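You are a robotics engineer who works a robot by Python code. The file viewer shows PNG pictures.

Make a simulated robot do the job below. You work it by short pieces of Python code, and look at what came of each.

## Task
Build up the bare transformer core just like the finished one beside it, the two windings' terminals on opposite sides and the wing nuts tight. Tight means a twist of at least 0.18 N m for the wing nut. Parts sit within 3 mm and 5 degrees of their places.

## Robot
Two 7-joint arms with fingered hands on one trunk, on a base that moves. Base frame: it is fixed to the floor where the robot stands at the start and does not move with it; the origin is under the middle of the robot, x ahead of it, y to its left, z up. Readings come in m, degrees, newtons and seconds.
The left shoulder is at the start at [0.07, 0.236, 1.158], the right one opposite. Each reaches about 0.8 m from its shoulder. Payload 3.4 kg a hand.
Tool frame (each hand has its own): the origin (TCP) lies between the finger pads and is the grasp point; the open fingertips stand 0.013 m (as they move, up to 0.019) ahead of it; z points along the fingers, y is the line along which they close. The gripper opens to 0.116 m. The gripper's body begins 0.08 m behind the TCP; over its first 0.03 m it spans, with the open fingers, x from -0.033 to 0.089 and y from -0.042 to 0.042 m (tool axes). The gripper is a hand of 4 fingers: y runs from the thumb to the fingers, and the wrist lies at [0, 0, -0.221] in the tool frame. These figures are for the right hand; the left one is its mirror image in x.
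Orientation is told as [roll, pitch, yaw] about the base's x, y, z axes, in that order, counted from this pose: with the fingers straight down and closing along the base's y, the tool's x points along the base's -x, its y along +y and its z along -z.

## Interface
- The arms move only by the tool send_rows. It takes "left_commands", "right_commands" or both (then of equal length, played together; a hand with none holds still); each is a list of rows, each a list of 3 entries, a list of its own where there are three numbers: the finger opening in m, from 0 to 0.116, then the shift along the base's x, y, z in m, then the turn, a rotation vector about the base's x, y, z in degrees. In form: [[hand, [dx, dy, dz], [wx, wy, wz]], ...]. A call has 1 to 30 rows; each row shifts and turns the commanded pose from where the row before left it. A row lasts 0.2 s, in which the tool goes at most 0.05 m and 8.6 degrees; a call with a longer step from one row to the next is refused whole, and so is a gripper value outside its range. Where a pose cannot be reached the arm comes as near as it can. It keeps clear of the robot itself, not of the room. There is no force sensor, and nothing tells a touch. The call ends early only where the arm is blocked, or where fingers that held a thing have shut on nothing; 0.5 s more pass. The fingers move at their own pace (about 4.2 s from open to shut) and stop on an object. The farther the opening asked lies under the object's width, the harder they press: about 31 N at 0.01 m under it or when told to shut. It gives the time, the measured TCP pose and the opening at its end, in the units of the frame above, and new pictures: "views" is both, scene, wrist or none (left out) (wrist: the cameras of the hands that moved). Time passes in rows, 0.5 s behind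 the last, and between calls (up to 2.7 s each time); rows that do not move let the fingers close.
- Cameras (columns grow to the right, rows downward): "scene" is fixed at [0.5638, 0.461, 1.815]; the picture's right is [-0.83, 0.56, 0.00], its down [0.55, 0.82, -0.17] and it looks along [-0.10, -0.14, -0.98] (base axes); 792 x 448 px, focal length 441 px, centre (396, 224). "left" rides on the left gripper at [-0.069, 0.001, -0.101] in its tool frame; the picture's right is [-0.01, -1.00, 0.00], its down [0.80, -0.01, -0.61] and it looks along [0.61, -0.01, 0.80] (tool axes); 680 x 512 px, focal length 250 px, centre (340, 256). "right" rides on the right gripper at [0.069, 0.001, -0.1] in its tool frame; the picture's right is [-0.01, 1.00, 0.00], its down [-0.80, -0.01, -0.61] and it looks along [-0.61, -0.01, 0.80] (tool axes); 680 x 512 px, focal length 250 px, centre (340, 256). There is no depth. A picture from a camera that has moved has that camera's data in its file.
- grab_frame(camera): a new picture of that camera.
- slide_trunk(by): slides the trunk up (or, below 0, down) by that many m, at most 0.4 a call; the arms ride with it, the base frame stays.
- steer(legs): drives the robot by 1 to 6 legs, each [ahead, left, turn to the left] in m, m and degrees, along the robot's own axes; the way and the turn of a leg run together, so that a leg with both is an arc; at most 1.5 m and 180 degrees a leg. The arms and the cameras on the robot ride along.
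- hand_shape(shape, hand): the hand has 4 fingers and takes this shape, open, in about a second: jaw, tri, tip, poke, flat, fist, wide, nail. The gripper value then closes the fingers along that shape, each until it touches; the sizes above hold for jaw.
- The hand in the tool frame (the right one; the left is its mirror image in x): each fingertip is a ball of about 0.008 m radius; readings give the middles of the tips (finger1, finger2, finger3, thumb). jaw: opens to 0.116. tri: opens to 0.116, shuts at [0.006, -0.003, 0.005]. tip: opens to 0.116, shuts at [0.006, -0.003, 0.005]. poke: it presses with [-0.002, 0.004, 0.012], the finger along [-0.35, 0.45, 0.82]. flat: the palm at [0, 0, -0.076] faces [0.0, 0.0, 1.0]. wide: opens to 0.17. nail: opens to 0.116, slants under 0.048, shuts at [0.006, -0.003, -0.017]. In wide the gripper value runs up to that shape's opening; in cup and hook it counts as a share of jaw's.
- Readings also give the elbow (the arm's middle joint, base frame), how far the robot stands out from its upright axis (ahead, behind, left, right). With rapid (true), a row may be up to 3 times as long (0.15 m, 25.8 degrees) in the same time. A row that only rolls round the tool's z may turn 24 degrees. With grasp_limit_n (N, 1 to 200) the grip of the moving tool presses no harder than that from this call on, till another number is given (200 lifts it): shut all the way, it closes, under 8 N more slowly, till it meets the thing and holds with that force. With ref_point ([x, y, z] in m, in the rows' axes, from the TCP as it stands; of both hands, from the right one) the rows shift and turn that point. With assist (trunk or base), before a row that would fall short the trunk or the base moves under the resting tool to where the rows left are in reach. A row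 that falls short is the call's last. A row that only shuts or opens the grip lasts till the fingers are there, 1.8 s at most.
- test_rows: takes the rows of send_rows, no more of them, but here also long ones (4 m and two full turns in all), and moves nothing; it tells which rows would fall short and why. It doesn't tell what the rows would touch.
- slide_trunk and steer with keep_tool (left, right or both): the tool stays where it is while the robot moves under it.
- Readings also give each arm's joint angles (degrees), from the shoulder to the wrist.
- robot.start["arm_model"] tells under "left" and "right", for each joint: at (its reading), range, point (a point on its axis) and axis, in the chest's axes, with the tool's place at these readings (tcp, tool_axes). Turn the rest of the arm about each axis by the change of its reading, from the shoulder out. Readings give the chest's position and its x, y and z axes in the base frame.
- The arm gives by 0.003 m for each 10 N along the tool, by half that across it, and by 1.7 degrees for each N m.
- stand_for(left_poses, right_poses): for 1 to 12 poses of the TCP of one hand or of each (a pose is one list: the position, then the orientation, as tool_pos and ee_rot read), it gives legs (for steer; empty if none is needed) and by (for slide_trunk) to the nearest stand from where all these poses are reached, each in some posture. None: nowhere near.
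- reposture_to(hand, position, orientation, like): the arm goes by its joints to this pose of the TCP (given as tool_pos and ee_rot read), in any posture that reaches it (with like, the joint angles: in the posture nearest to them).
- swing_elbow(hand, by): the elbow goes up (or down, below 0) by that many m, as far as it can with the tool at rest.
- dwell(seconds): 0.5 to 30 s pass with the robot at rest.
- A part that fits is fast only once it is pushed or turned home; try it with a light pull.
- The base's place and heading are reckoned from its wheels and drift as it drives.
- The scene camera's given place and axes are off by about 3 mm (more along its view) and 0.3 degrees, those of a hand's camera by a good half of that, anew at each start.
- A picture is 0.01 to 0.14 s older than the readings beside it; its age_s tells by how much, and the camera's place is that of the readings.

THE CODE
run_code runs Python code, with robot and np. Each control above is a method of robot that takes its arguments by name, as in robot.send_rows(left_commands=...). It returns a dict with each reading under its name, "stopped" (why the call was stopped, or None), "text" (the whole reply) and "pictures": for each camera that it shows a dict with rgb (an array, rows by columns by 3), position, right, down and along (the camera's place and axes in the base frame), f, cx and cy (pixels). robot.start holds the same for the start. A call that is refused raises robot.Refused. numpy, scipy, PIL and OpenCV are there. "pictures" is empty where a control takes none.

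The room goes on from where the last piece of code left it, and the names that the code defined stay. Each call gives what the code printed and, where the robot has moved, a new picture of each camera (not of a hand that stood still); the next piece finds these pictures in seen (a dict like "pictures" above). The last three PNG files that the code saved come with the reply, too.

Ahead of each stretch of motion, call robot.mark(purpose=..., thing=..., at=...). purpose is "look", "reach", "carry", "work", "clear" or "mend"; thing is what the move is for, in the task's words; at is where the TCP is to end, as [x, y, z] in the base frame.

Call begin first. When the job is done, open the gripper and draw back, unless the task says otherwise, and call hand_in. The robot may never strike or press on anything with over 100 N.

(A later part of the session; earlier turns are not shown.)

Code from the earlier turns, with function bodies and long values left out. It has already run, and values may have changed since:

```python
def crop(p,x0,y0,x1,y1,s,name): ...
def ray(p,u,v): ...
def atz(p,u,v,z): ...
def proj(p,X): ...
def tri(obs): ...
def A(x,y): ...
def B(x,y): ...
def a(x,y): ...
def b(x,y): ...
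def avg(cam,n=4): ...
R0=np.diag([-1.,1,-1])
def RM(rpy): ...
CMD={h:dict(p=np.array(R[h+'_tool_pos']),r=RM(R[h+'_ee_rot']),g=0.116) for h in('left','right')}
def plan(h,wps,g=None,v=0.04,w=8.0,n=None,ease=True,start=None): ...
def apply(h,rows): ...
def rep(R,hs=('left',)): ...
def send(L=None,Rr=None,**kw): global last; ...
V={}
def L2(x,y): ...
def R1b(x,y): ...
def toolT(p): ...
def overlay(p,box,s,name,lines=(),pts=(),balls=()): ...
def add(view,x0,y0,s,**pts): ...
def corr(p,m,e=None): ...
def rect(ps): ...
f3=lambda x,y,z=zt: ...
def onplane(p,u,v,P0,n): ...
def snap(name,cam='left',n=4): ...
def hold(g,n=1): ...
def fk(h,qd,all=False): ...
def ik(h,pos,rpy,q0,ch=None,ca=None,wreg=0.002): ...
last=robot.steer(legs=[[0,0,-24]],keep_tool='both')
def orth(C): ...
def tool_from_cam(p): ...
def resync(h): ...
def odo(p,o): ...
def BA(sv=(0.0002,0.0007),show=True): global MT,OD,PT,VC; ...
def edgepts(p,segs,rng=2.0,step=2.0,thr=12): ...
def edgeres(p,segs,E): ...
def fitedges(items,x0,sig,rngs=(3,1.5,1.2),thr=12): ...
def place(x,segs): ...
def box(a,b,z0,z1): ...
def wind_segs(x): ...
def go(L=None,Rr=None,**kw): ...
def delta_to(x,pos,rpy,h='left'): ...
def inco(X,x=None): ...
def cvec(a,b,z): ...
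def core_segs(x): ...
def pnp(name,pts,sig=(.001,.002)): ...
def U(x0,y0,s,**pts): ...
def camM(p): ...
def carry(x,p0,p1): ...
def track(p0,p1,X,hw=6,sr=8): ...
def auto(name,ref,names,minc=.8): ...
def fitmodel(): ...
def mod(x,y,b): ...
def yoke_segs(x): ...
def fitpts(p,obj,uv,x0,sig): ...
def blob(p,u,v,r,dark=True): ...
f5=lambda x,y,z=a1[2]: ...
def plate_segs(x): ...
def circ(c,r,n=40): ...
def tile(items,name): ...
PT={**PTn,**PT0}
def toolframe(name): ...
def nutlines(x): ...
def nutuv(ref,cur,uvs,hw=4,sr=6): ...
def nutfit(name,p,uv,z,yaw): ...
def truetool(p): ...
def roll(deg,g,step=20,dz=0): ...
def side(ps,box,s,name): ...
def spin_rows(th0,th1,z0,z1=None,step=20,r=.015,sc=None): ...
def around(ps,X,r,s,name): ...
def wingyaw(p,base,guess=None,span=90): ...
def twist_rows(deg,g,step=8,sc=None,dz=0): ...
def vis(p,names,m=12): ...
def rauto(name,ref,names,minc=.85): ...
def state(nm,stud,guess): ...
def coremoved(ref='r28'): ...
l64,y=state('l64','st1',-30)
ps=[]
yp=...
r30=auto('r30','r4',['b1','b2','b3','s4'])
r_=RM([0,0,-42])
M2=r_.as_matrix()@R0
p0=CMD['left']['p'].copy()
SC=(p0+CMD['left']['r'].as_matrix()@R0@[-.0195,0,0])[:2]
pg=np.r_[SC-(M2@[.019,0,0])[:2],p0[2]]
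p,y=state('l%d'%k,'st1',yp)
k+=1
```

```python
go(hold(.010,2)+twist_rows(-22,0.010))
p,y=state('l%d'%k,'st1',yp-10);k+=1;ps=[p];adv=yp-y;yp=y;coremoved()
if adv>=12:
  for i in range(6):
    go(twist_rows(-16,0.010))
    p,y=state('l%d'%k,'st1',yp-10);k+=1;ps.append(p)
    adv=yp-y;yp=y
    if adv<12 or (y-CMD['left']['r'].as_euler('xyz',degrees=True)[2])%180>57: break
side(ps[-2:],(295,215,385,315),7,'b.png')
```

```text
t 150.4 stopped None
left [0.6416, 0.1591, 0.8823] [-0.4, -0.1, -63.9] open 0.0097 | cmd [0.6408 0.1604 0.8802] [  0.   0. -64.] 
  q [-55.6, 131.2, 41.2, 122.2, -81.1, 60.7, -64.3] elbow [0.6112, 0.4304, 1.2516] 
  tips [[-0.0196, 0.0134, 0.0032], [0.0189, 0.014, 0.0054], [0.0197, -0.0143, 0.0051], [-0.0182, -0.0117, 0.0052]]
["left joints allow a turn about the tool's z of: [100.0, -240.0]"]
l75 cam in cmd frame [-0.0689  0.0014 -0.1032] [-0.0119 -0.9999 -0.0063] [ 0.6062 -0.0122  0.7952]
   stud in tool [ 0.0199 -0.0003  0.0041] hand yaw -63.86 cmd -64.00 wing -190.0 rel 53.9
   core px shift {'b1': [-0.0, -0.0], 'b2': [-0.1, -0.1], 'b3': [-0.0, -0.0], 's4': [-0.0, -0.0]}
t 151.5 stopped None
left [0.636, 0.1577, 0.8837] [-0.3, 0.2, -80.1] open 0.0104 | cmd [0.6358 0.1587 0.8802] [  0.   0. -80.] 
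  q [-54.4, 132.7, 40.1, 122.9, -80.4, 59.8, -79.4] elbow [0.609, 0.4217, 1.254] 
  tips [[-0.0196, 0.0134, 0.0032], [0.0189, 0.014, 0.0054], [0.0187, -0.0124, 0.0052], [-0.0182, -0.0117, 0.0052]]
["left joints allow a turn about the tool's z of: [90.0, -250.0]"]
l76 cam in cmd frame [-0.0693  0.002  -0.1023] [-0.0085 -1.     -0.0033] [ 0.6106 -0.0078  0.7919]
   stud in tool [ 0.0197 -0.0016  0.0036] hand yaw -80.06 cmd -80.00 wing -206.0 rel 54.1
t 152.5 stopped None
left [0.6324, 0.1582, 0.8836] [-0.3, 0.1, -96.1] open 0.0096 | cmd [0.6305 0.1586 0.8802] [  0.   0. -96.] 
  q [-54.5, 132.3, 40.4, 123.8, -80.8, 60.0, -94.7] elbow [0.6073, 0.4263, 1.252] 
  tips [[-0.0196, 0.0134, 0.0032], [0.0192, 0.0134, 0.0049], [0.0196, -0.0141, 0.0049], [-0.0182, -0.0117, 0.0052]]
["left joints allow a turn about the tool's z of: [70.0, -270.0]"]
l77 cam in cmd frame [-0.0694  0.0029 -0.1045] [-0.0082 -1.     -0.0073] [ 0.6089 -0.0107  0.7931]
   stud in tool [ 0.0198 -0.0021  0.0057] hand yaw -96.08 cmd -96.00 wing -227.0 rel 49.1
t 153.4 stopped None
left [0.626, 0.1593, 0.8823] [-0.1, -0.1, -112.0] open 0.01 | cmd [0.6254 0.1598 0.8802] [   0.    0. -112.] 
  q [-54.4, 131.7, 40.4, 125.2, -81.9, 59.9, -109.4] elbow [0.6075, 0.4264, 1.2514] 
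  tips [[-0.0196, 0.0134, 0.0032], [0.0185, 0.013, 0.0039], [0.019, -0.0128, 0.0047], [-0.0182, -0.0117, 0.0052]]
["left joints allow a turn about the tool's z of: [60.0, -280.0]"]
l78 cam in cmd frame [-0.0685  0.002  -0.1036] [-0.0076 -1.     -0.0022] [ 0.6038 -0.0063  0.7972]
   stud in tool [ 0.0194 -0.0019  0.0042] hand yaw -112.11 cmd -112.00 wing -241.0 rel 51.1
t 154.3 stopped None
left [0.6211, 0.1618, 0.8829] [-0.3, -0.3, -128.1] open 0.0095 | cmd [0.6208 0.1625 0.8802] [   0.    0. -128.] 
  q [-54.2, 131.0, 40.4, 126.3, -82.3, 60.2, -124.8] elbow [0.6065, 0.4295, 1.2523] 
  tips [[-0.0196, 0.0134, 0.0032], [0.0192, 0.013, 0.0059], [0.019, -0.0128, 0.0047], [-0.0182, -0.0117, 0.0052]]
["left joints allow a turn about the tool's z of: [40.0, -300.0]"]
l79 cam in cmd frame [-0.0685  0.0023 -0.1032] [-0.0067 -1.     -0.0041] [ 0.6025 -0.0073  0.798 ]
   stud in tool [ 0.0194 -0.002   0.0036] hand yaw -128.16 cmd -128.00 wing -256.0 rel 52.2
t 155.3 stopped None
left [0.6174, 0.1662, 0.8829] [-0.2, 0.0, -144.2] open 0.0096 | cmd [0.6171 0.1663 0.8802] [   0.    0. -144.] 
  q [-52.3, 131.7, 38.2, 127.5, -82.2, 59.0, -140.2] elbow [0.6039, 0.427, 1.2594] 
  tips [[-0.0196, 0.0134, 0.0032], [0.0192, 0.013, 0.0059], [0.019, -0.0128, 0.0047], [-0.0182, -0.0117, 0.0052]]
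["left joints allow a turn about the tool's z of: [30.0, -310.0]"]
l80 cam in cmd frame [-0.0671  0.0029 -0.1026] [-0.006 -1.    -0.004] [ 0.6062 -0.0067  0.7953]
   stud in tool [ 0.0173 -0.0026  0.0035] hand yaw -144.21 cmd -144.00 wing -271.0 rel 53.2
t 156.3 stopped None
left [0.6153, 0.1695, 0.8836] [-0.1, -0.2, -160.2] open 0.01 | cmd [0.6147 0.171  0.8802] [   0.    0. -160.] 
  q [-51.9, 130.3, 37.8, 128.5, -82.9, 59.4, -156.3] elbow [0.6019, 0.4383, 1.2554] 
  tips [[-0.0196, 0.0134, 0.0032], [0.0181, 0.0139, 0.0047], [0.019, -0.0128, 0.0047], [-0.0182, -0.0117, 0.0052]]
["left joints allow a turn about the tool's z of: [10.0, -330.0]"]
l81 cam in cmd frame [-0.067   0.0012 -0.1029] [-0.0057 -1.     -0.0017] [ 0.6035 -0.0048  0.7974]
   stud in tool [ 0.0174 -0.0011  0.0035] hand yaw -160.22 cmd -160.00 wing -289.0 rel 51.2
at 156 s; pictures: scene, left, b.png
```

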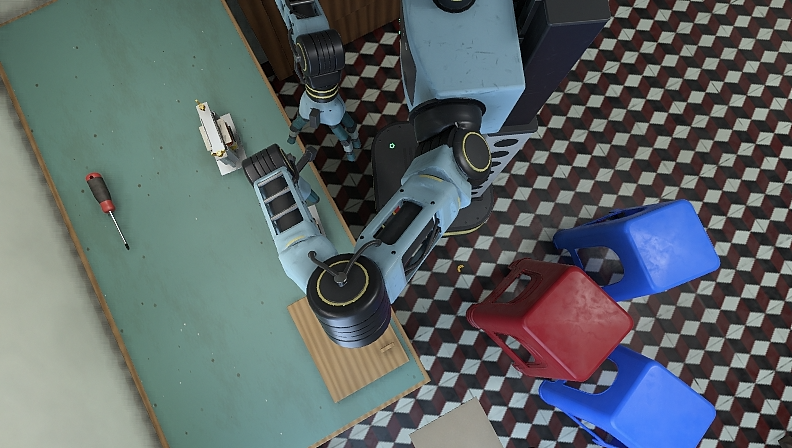

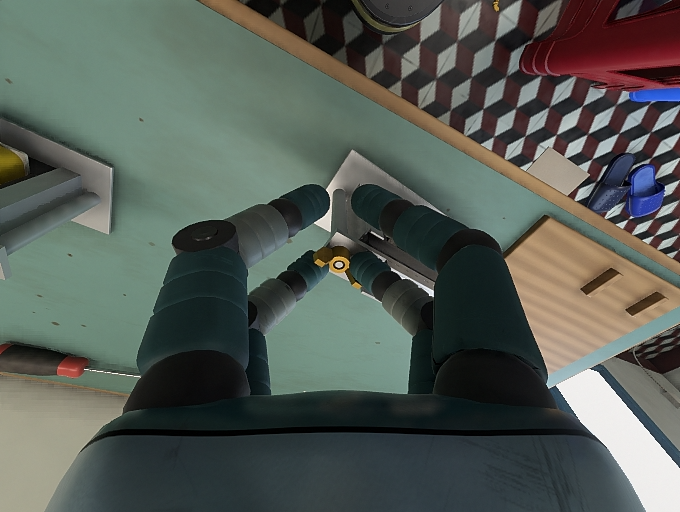

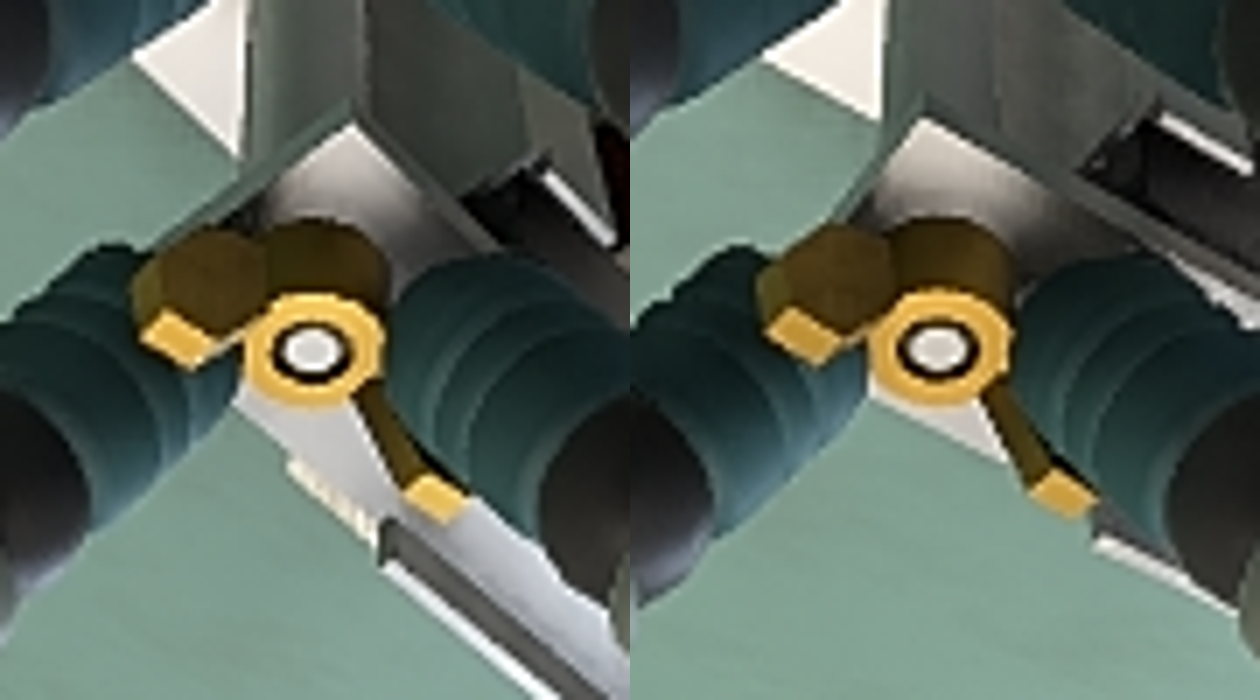

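```python
import inspect
p,y=state('l82','st1',71)
pr=snap('r82','right')
ps=avg('scene',4)
from PIL import Image
Image.fromarray(p['rgb'].astype(np.uint8)).resize((1360,1024),Image.BICUBIC).save('/tmp/a.png')
Image.fromarray(pr['rgb'].astype(np.uint8)).resize((1360,1024),Image.BICUBIC).save('/tmp/b.png')
Image.fromarray(ps['rgb'].astype(np.uint8)).resize((1584,896),Image.BICUBIC).save('/tmp/c.png')
print(last['text'])
k=83
```

```text
l82 cam in cmd frame [-0.067   0.0012 -0.1029] [-0.0057 -1.     -0.0017] [ 0.6035 -0.0048  0.7974]
   stud in tool [ 0.0174 -0.0011  0.0035] hand yaw -160.22 cmd -160.00 wing 71.0 rel 51.2
r82 cam in cmd frame [ 0.0696 -0.0005 -0.1013] [-0.0097  0.9999 -0.001 ] [-0.6092 -0.0052  0.793 ]
clock: 156.3
left_tool_pos: [0.6153, 0.1695, 0.8836]
left_ee_rot: [-0.1, -0.2, -160.2]
left_opening: 0.01
left_shape: jaw
left_fingertips: [[-0.0196, 0.0134, 0.0032], [0.0181, 0.0139, 0.0047], [0.019, -0.0128, 0.0047], [-0.0182, -0.0117, 0.0052]]
left_joint angles: [-51.9, 130.3, 37.8, 128.5, -82.9, 59.4, -156.3]
left_elbow: [0.6019, 0.4383, 1.2554]
right_tool_pos: [0.5011, 0.1089, 0.9254]
right_ee_rot: [0.0, -22.1, 40.5]
right_opening: 0.1155
right_shape: jaw
right_fingertips: [[0.0194, 0.0659, 0.005], [-0.0189, 0.0658, 0.0057], [-0.0192, -0.0666, 0.0047], [0.0184, -0.0657, 0.0051]]
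right_joint angles: [78.2, 14.5, -87.4, 124.2, 65.7, -79.2, -49.0]
right_elbow: [0.359, -0.2402, 1.1047]
left joints allow a turn about the tool's z of: [10.0, -330.0]
trunk travel left (down, up): [-0.665, 0.275]
robot x, y, heading: [0.1923, 0.1637, -28.0]
stands out: [0.428, 0.263, 0.508, 0.336]
chest position: [0.1948, 0.1628, 1.1577]
chest axes: [[0.8819, -0.4714, -0.0025], [0.4714, 0.8819, -0.0009], [0.0026, -0.0004, 1.0]]
at 156 s; pictures: a.png, b.png, c.png
```

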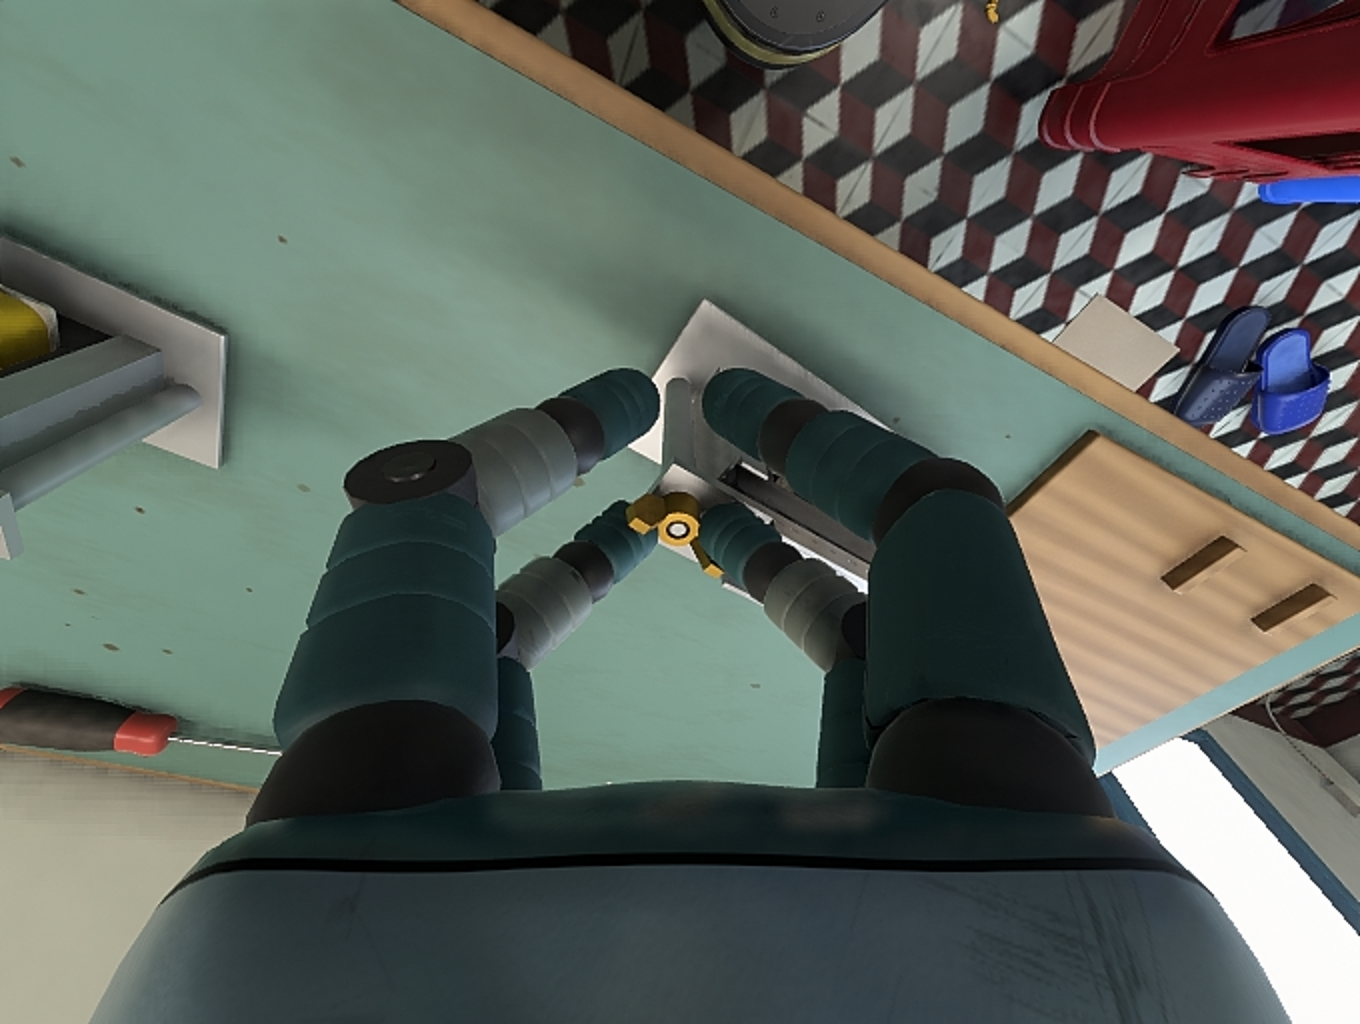

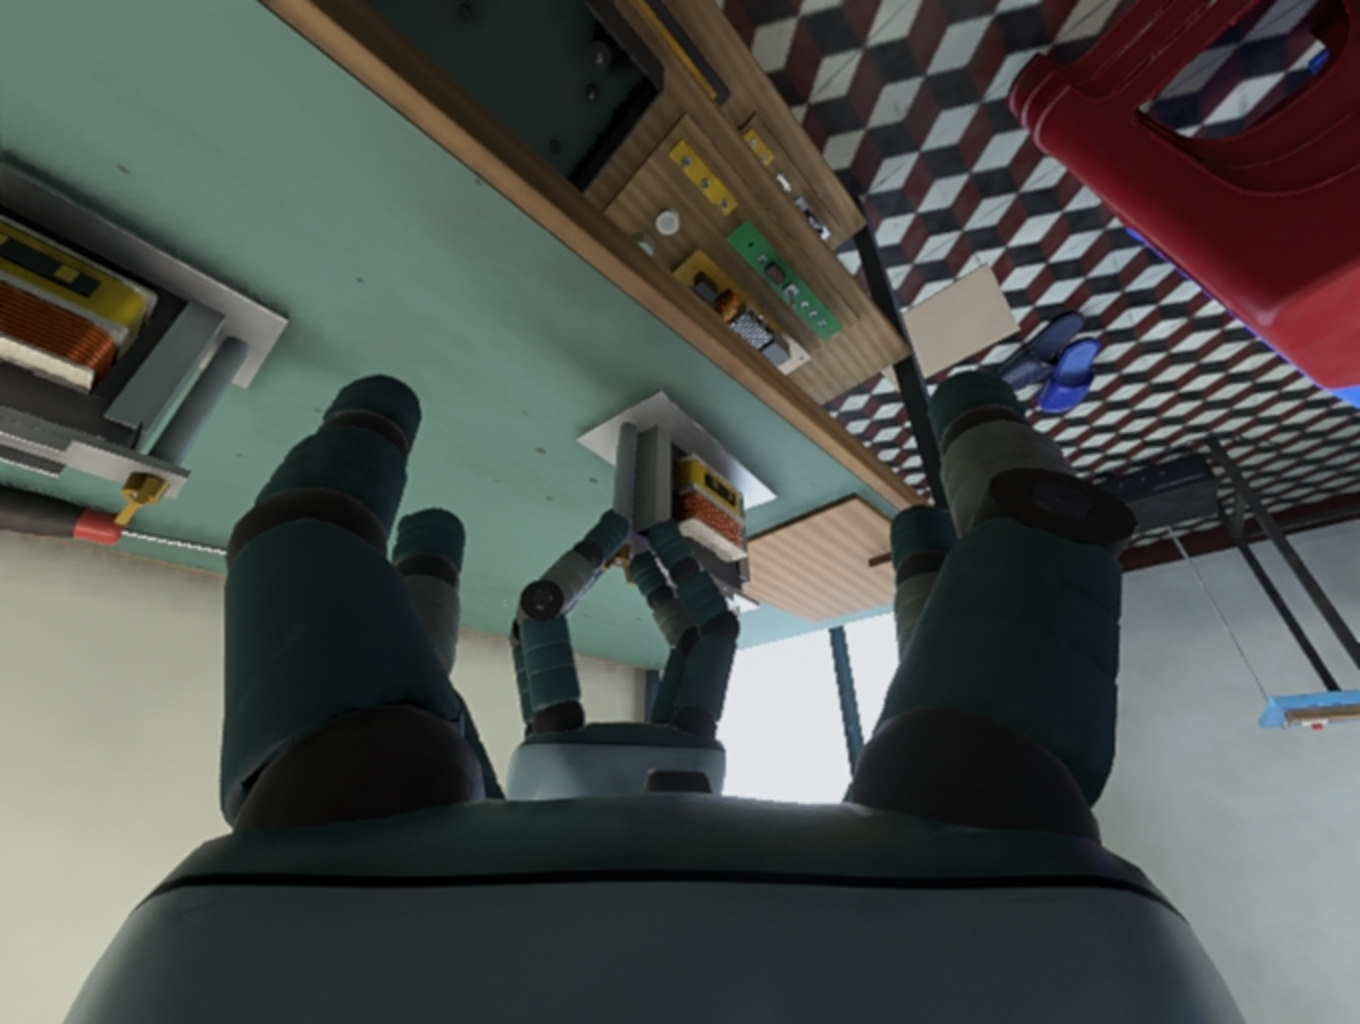

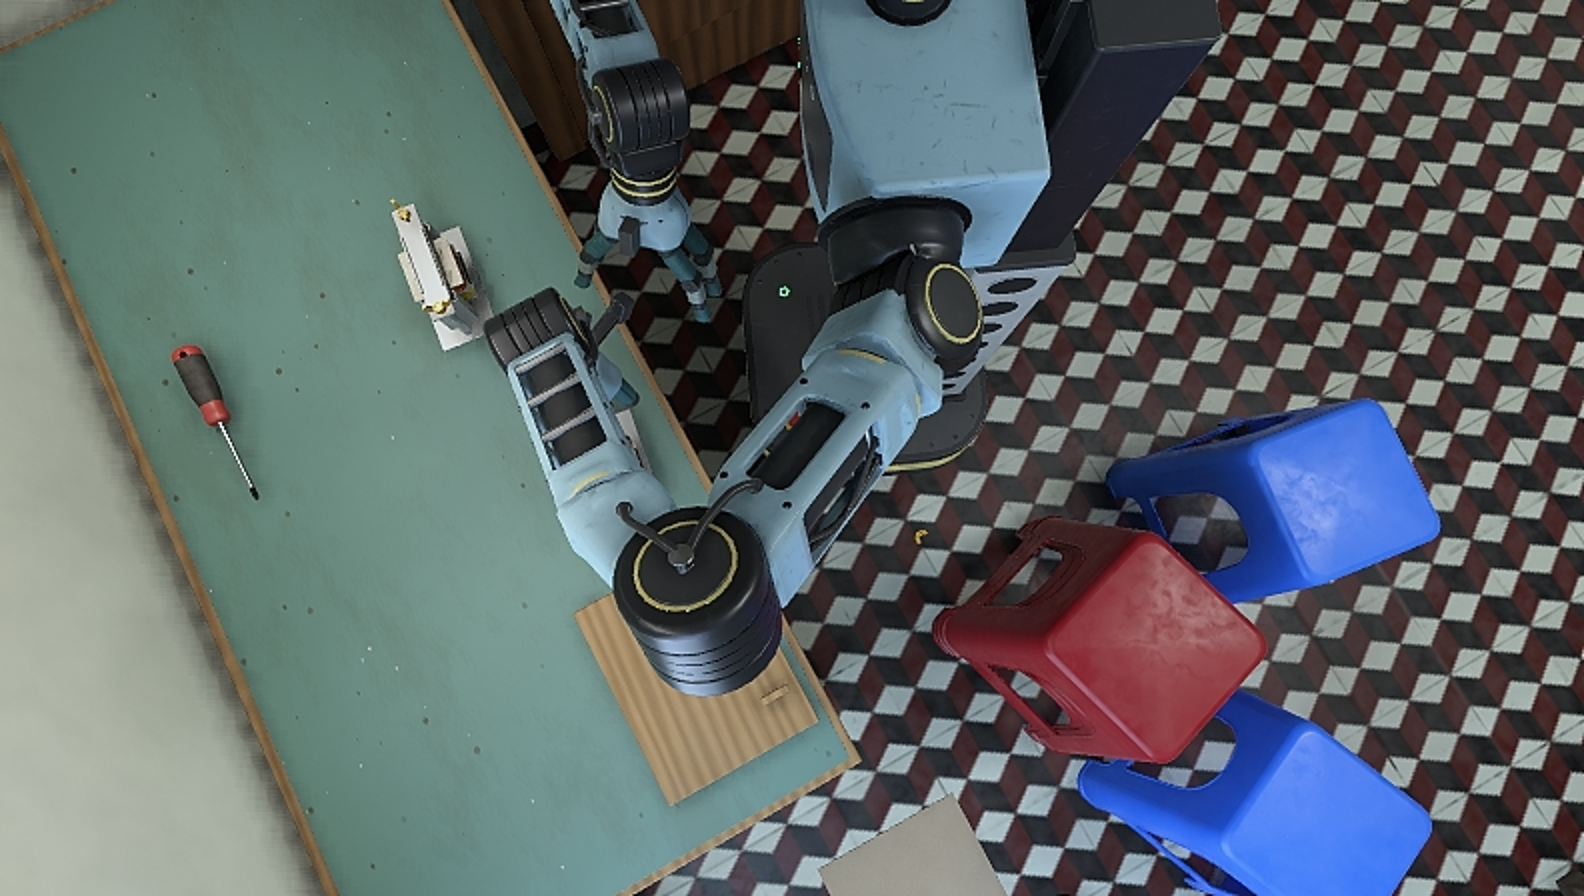

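```python
robot.mark(purpose='reach',thing='wing nut on the far stud',at=[0.649,0.186,0.882])
rows=[[0.016,[0,0,0.004],[0,0,3]],[0.016,[0,0,0.012],[0,0,2]],[0.016,[0,0,0.008],[0,0,1]]]
c0={k_:(v.copy() if hasattr(v,'copy') else v) for k_,v in CMD['left'].items()}
apply('left',rows)
# target: yaw 26, stud at tool x=+0.019
tgt=np.r_[SC+0.019*np.array([np.cos(np.radians(26)),np.sin(np.radians(26))]),CMD['left']['p'][2]]
d=(tgt-CMD['left']['p'])/8
rows+= [[0.016,d.tolist(),[0,0,22.5]] for i in range(8)]
CMD['left'].update(c0)
r=go(rows)
p,y=state('l83','st1',71)
around([p],PT['st1'],60,8,'/tmp/a.png')
```

```text
Traceback (most recent call last):
  File "code87", line 10, in <module>
    r=go(rows)
  File "code26", line 8, in go
    r=send(L,Rr,**kw)
  File "code7", line 36, in send
    last=robot.send_rows(**a,**kw)
Refused: row 4 steps farther than a row can; nothing moved
at 156 s; pictures: scene
```

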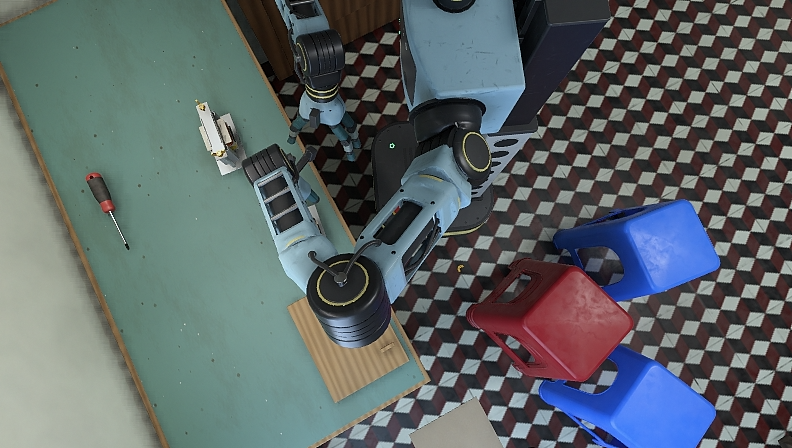

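```python
print(CMD['left']['p'],CMD['left']['r'].as_euler('xyz',degrees=True))
rows=[[0.016,[0,0,0.004],[0,0,3]],[0.016,[0,0,0.012],[0,0,2]],[0.016,[0,0,0.008],[0,0,1]]]
d=np.r_[tgt[:2]-CMD['left']['p'][:2],0]/3
rows+=roll(161,0.016,step=23)+[[0.016,d.tolist(),[0,0,19/3]] for i in range(3)]
r=go(rows)
p,y=state('l83','st1',71)
around([p],PT['st1'],60,8,'/tmp/a.png')
```

```text
[0.6147 0.171  0.8802] [   0.    0. -160.]
t 159.6 stopped None
left [0.6505, 0.1859, 0.9084] [0.1, 0.1, 26.1] open 0.0171 | cmd [0.6496 0.1858 0.9042] [ 0.  0. 26.] 
  q [-40.3, 133.3, 27.6, 124.4, -72.4, 56.2, 18.3] elbow [0.5846, 0.4355, 1.2902] 
  tips [[-0.0193, 0.0161, 0.0039], [0.0188, 0.0154, 0.004], [0.0186, -0.0155, 0.0039], [-0.019, -0.016, 0.0047]]
["left joints allow a turn about the tool's z of: [190.0, -160.0]"]
l83 cam in cmd frame [-0.069  -0.     -0.1038] [-0.0087 -0.9999  0.0011] [ 0.6069 -0.0044  0.7947]
   stud in tool [0.0199 0.0011 0.0287] hand yaw 25.96 cmd 26.00 wing 70.0 rel 44.0
(np.int64(278), np.int64(181))
at 160 s; pictures: scene, left, a.png
```

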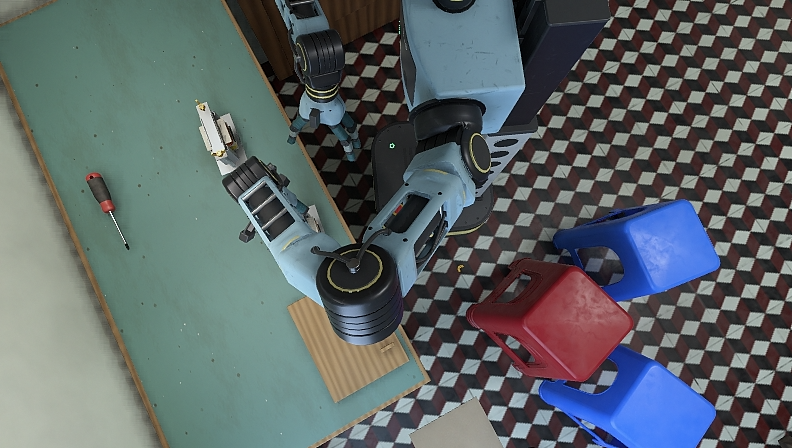

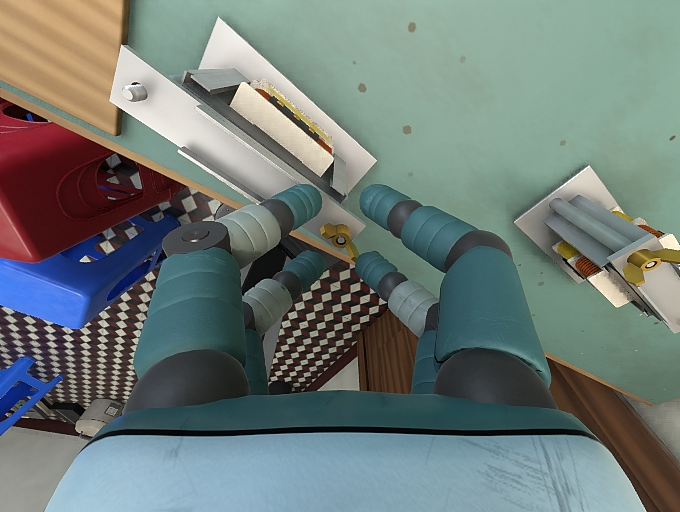

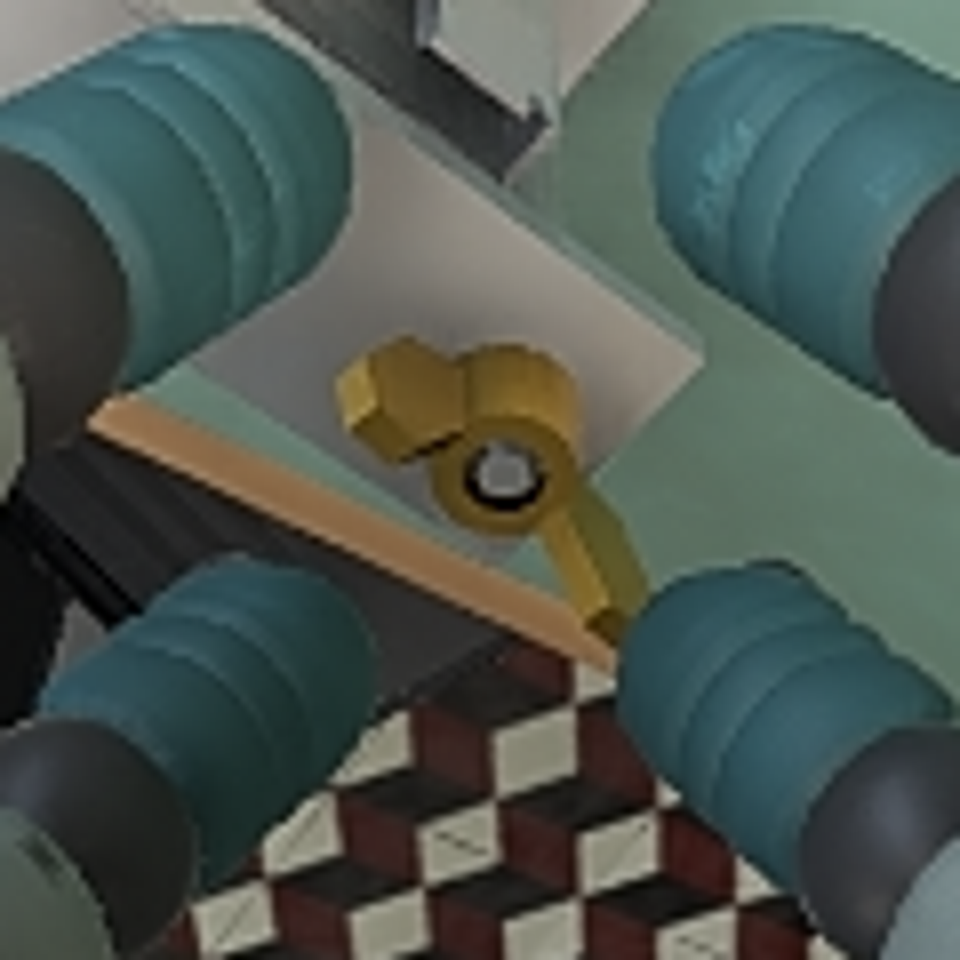

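```python
SC=SC+np.array([-0.0012,0.0004])
def at_nut(yaw,z,xo=0.019): return np.r_[SC+xo*np.array([np.cos(np.radians(yaw)),np.sin(np.radians(yaw))]),z]
rows=plan('left',[(at_nut(22,0.8802),[0,0,22])],g=0.016,v=0.01)
r=go(rows)
robot.mark(purpose='work',thing='wing nut on the far stud',at=at_nut(-60,0.883).tolist())
r=go(twist_rows(-32,0.010))
p,y=state('l84','st1',45);coremoved()
around([p],PT['st1'],60,8,'/tmp/a.png');k=85
```

```text
t 160.8 stopped None
left [0.6482, 0.1836, 0.8825] [0.0, 0.2, 22.0] open 0.0171 | cmd [0.6489 0.185  0.8802] [ 0.  0. 22.] 
  q [-44.5, 134.8, 27.1, 123.7, -75.5, 52.6, 16.2] elbow [0.5917, 0.4222, 1.2842] 
  tips [[-0.0193, 0.0161, 0.0039], [0.0188, 0.0154, 0.004], [0.0186, -0.0155, 0.0039], [-0.019, -0.016, 0.0047]]
["left joints allow a turn about the tool's z of: [190.0, -160.0]"]
t 162.3 stopped None
left [0.6498, 0.1729, 0.8855] [-0.1, 0.1, -10.1] open 0.0149 | cmd [0.65   0.1746 0.8802] [  0.   0. -10.] 
  q [-47.2, 134.7, 30.8, 122.3, -76.0, 54.4, -14.9] elbow [0.5992, 0.4226, 1.274] 
  tips [[-0.0183, 0.0038, -0.0005], [0.0187, 0.0063, 0.0], [0.0174, -0.0085, 0.0009], [-0.0193, -0.0082, 0.0006]]
["left joints allow a turn about the tool's z of: [160.0, -190.0]"]
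l84 cam in cmd frame [-0.0699 -0.0001 -0.1058] [-0.0057 -1.     -0.0034] [ 0.6067 -0.0062  0.7949]
   stud in tool [0.0198 0.0008 0.0067] hand yaw -10.22 cmd -10.00 wing 34.0 rel 44.2
   core px shift {'b1': [0.1, 0.1], 'b2': [0.1, 0.0], 'b3': [0.0, 0.0], 's4': [0.0, 0.1]}
(np.int64(279), np.int64(203))
at 162 s; pictures: scene, left, a.png
```

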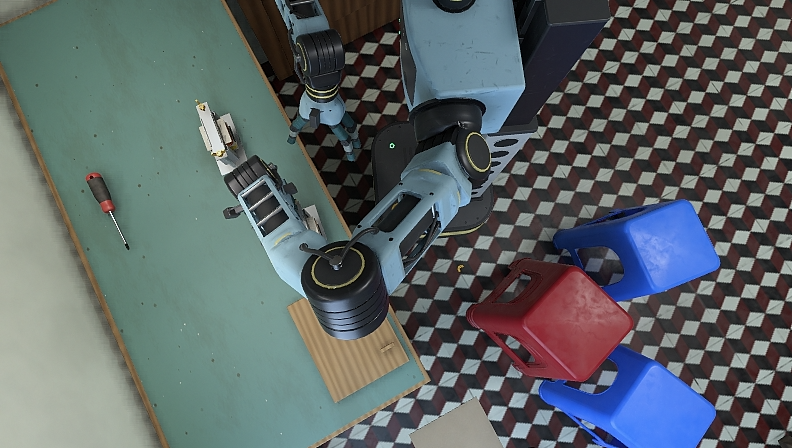

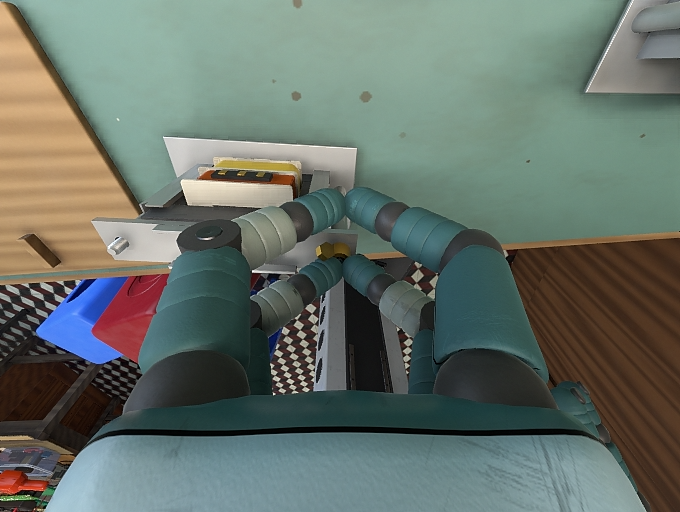

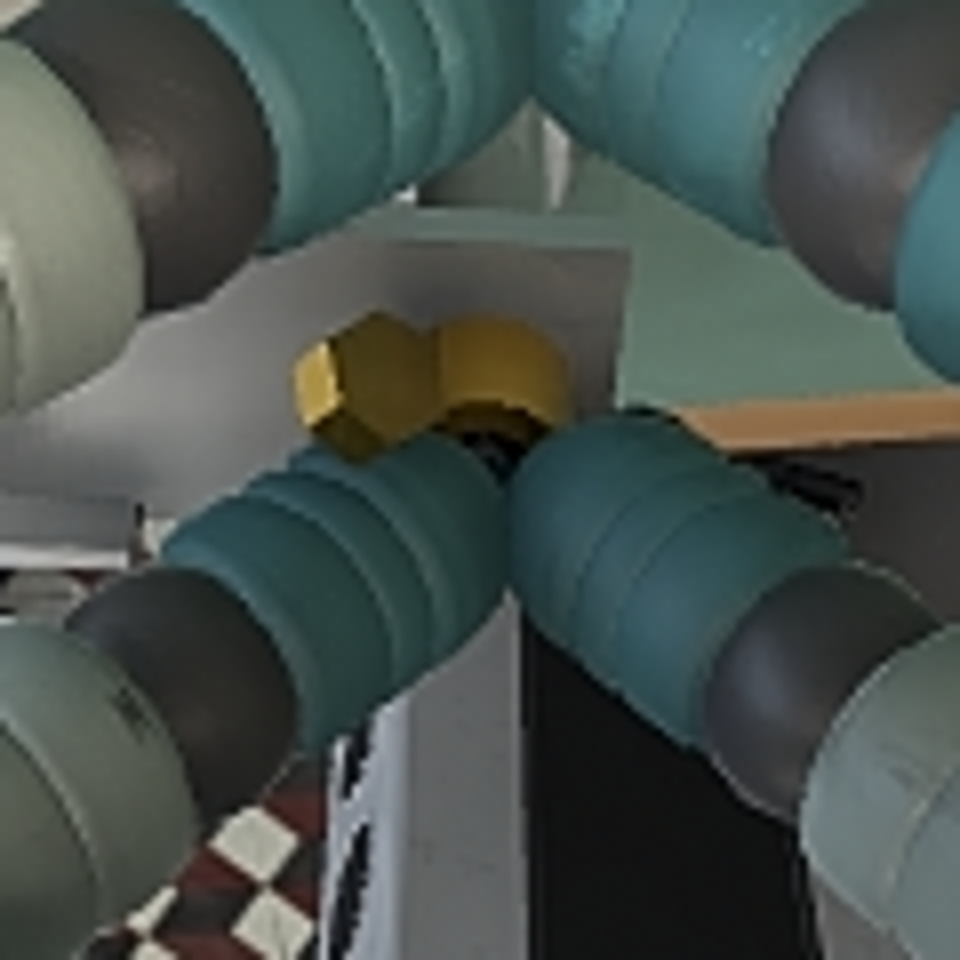

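```python
X=atz(p,279+318/8,203+385/8,0.8695+0.0135) if True else None
print(X, np.degrees(np.arctan2(*(X-PT['st1'])[[1,0]])), np.linalg.norm((X-PT['st1'])[:2]))
print(proj(p,PT['st1']), (proj(p,PT['st1'])-[279,203])*8)
Xs=atz(p,279+490/8,203+470/8,0.8786);print(Xs, np.degrees(np.arctan2(*(X-Xs)[[1,0]])), np.linalg.norm((X-Xs)[:2]))
```

```text
[0.6453 0.1859 0.883 ] 31.276444214175974 0.015711776456442804
[339.0346 263.731 ] [480.2767 485.8481]
[0.6332 0.1768 0.8786] 36.752626878570695 0.015139025672659706
at 162 s; pictures: none, as the robot has not moved
```

```python
robot.mark(purpose='mend',thing='wing nut on the far stud',at=at_nut(4,0.883).tolist())
r=go(twist_rows(14,0.018)+hold(0.018,1))
r=go(hold(0.011,1))
p,y=state('l85','st1',34)
around([p],PT['st1'],60,8,'/tmp/a.png');k=86
```

```text
t 163.7 stopped None
left [0.6501, 0.1774, 0.8826] [0.0, 0.3, 4.0] open 0.018 | cmd [0.6503 0.1792 0.8802] [0. 0. 4.] 
  q [-46.0, 135.1, 28.9, 122.6, -75.3, 53.4, -1.5] elbow [0.5928, 0.4235, 1.28] 
  tips [[-0.018, 0.0164, 0.0052], [0.0191, 0.019, 0.0051], [0.019, -0.0175, 0.0052], [-0.0189, -0.0175, 0.0036]]
["left joints allow a turn about the tool's z of: [170.0, -180.0]"]
t 164.7 stopped None
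left [0.6504, 0.1772, 0.8826] [0.0, 0.3, 4.0] open 0.0107 | cmd [0.6503 0.1792 0.8802] [0. 0. 4.] 
  q [-46.0, 135.1, 28.9, 122.5, -75.2, 53.4, -1.6] elbow [0.596, 0.4224, 1.2811] 
  tips [[-0.0182, 0.0133, 0.0039], [0.0193, 0.0141, 0.005], [0.0187, -0.0142, 0.0054], [-0.019, -0.013, 0.004]]
["left joints allow a turn about the tool's z of: [170.0, -180.0]"]
l85 cam in cmd frame [-0.0695  0.0005 -0.1023] [-0.0106 -1.      0.0004] [ 0.6096 -0.0061  0.7927]
   stud in tool [0.0191 0.0001 0.0035] hand yaw 4.06 cmd 4.00 wing 32.0 rel 27.9
(np.int64(280), np.int64(206))
at 165 s; pictures: scene, left, a.png
```

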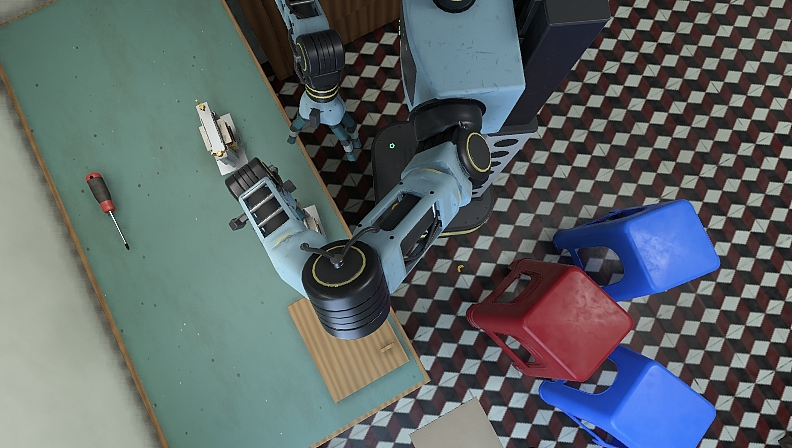

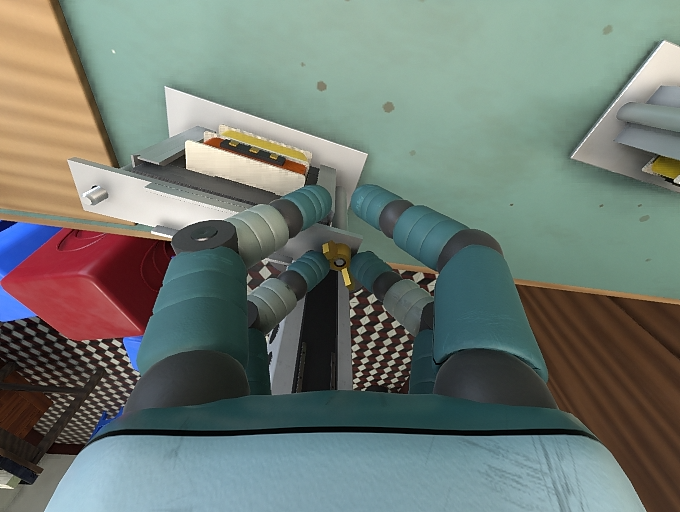

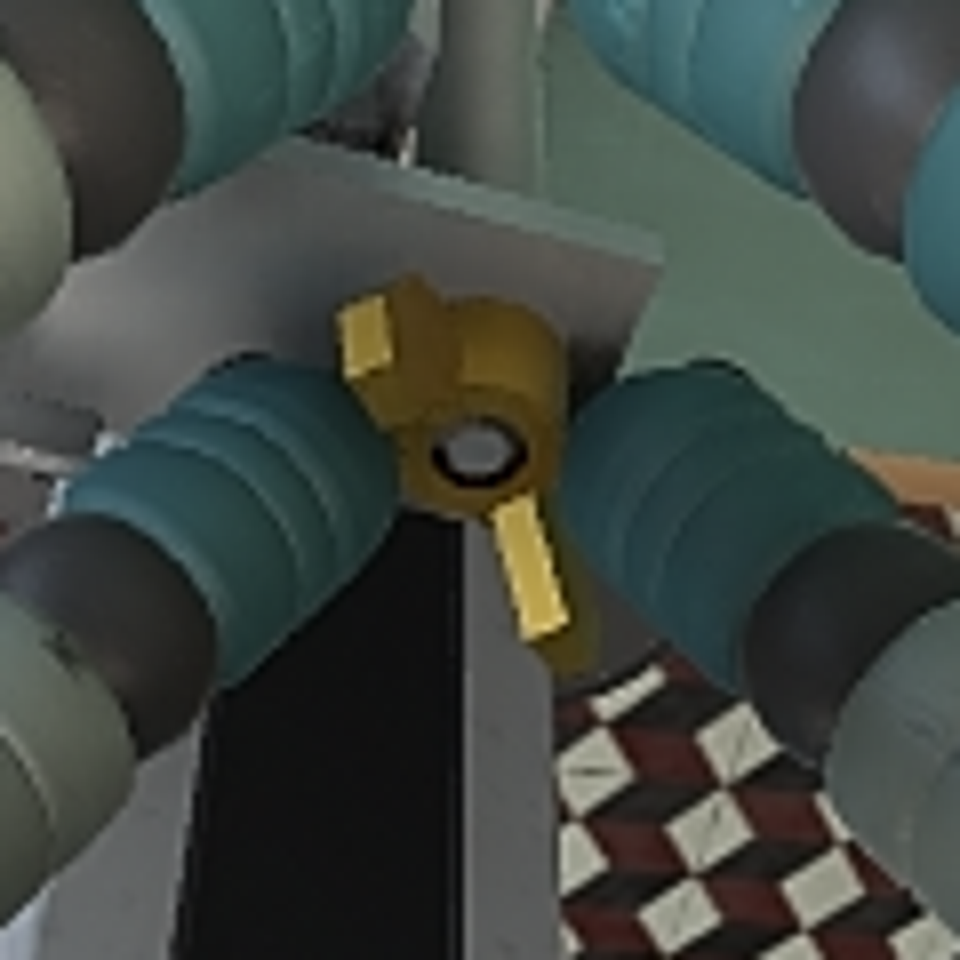

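```python
robot.mark(purpose='work',thing='wing nut on the far stud',at=at_nut(-90,0.883).tolist())
def hy(): return CMD['left']['r'].as_euler('xyz',degrees=True)[2]
ps=[]
for d in (-48,-24,-24,-24,-24,-22):
    r=go(twist_rows(d,0.011))
    p,y=state('l%d'%k,'st1',round(hy()+55));k+=1;coremoved();ps.append(p)
    if y-hy()>57: break
around(ps[-2:],PT['st1'],50,6,'/tmp/a.png')
```

```text
t 166.6 stopped None
left [0.645, 0.1636, 0.8831] [-0.1, -0.2, -44.2] open 0.0116 | cmd [0.645  0.1647 0.8802] [  0.   0. -44.] 
  q [-50.0, 134.8, 34.3, 122.2, -77.4, 55.8, -46.6] elbow [0.6024, 0.418, 1.2701] 
  tips [[-0.0189, 0.0141, 0.0036], [0.0193, 0.0141, 0.005], [0.0187, -0.0142, 0.0054], [-0.0192, -0.0124, 0.0046]]
["left joints allow a turn about the tool's z of: [120.0, -220.0]"]
l86 cam in cmd frame [-0.0704  0.0012 -0.1036] [-0.0057 -1.     -0.004 ] [ 0.6051 -0.0067  0.7962]
   stud in tool [ 0.0206 -0.      0.0043] hand yaw -44.21 cmd -44.00 wing 7.0 rel 51.2
   core px shift {'b1': [-0.2, 0.0], 'b2': [0.1, 0.0], 'b3': [0.1, -0.0], 's4': [0.1, -0.0]}
t 167.8 stopped None
left [0.6379, 0.1598, 0.8839] [-0.2, 0.0, -68.1] open 0.0103 | cmd [0.6384 0.1602 0.8802] [  0.   0. -68.] 
  q [-51.0, 134.7, 35.9, 122.9, -78.1, 56.6, -68.8] elbow [0.6069, 0.4183, 1.2697] 
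  tips [[-0.0189, 0.0141, 0.0036], [0.0193, 0.0141, 0.005], [0.0187, -0.0142, 0.0054], [-0.0192, -0.0124, 0.0046]]
["left joints allow a turn about the tool's z of: [100.0, -240.0]"]
l87 cam in cmd frame [-0.0693  0.0023 -0.1033] [-0.0078 -0.9999 -0.005 ] [ 0.6062 -0.0087  0.7952]
   stud in tool [ 0.0195 -0.0007  0.0041] hand yaw -68.10 cmd -68.00 wing -13.0 rel 55.1
   core px shift {'b1': [-0.0, 0.2], 'b2': [0.2, 0.0], 'b3': [0.1, 0.1], 's4': [0.1, 0.1]}
t 169.0 stopped None
left [0.6307, 0.1589, 0.8827] [-0.3, 0.0, -91.9] open 0.0122 | cmd [0.6306 0.1589 0.8802] [  0.   0. -92.] 
  q [-52.6, 133.7, 38.1, 124.1, -79.7, 58.0, -90.7] elbow [0.6056, 0.4218, 1.2619] 
  tips [[-0.0189, 0.0141, 0.0036], [0.0191, 0.0143, 0.0044], [0.0191, -0.0131, 0.0044], [-0.0192, -0.0124, 0.0046]]
["left joints allow a turn about the tool's z of: [80.0, -260.0]"]
l88 cam in cmd frame [-0.069   0.0021 -0.1039] [-0.0083 -1.     -0.0057] [ 0.6057 -0.0095  0.7956]
   stud in tool [ 0.0195 -0.0003  0.0047] hand yaw -92.06 cmd -92.00 wing -40.0 rel 52.1
   core px shift {'b1': [-0.1, 0.1], 'b2': [0.0, -0.0], 'b3': [0.0, 0.0], 's4': [0.0, 0.0]}
t 170.3 stopped None
left [0.6235, 0.1607, 0.8832] [-0.1, -0.2, -116.0] open 0.0111 | cmd [0.623  0.1608 0.8802] [   0.    0. -116.] 
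  q [-52.6, 133.0, 38.6, 125.9, -81.2, 58.4, -112.9] elbow [0.6063, 0.4208, 1.2605] 
  tips [[-0.0189, 0.0141, 0.0036], [0.0189, 0.0142, 0.0054], [0.0189, -0.0146, 0.0038], [-0.0192, -0.0124, 0.0046]]
["left joints allow a turn about the tool's z of: [60.0, -290.0]"]
l89 cam in cmd frame [-0.0675  0.0023 -0.1035] [-0.0063 -0.9999  0.0009] [ 0.604  -0.0031  0.797 ]
   stud in tool [ 0.0184 -0.0014  0.0041] hand yaw -116.18 cmd -116.00 wing -60.0 rel 56.2
   core px shift {'b1': [-0.2, -0.2], 'b2': [-0.4, -0.3], 'b3': [-0.1, -0.1], 's4': [-0.1, -0.1]}
t 171.5 stopped None
left [0.6188, 0.1644, 0.8844] [0.0, 0.0, -139.8] open 0.011 | cmd [0.6167 0.1656 0.8802] [   0.    0. -140.] 
  q [-53.2, 131.1, 39.4, 127.4, -82.8, 59.7, -135.7] elbow [0.6061, 0.4292, 1.2559] 
  tips [[-0.0189, 0.0141, 0.0036], [0.0189, 0.0142, 0.0054], [0.018, -0.0153, 0.0056], [-0.0192, -0.0124, 0.0046]]
["left joints allow a turn about the tool's z of: [30.0, -310.0]"]
l90 cam in cmd frame [-0.0671  0.0043 -0.1027] [-0.0104 -0.9999 -0.0002] [ 0.6053 -0.0065  0.796 ]
   stud in tool [ 0.0181 -0.003   0.0034] hand yaw -139.94 cmd -140.00 wing -82.0 rel 57.9
   core px shift {'b1': [-0.2, 0.1], 'b2': [-0.1, -0.1], 'b3': [0.1, 0.0], 's4': [-0.0, 0.0]}
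(np.int64(293), np.int64(214)) (np.int64(296), np.int64(215))
at 172 s; pictures: scene, left, a.png
```

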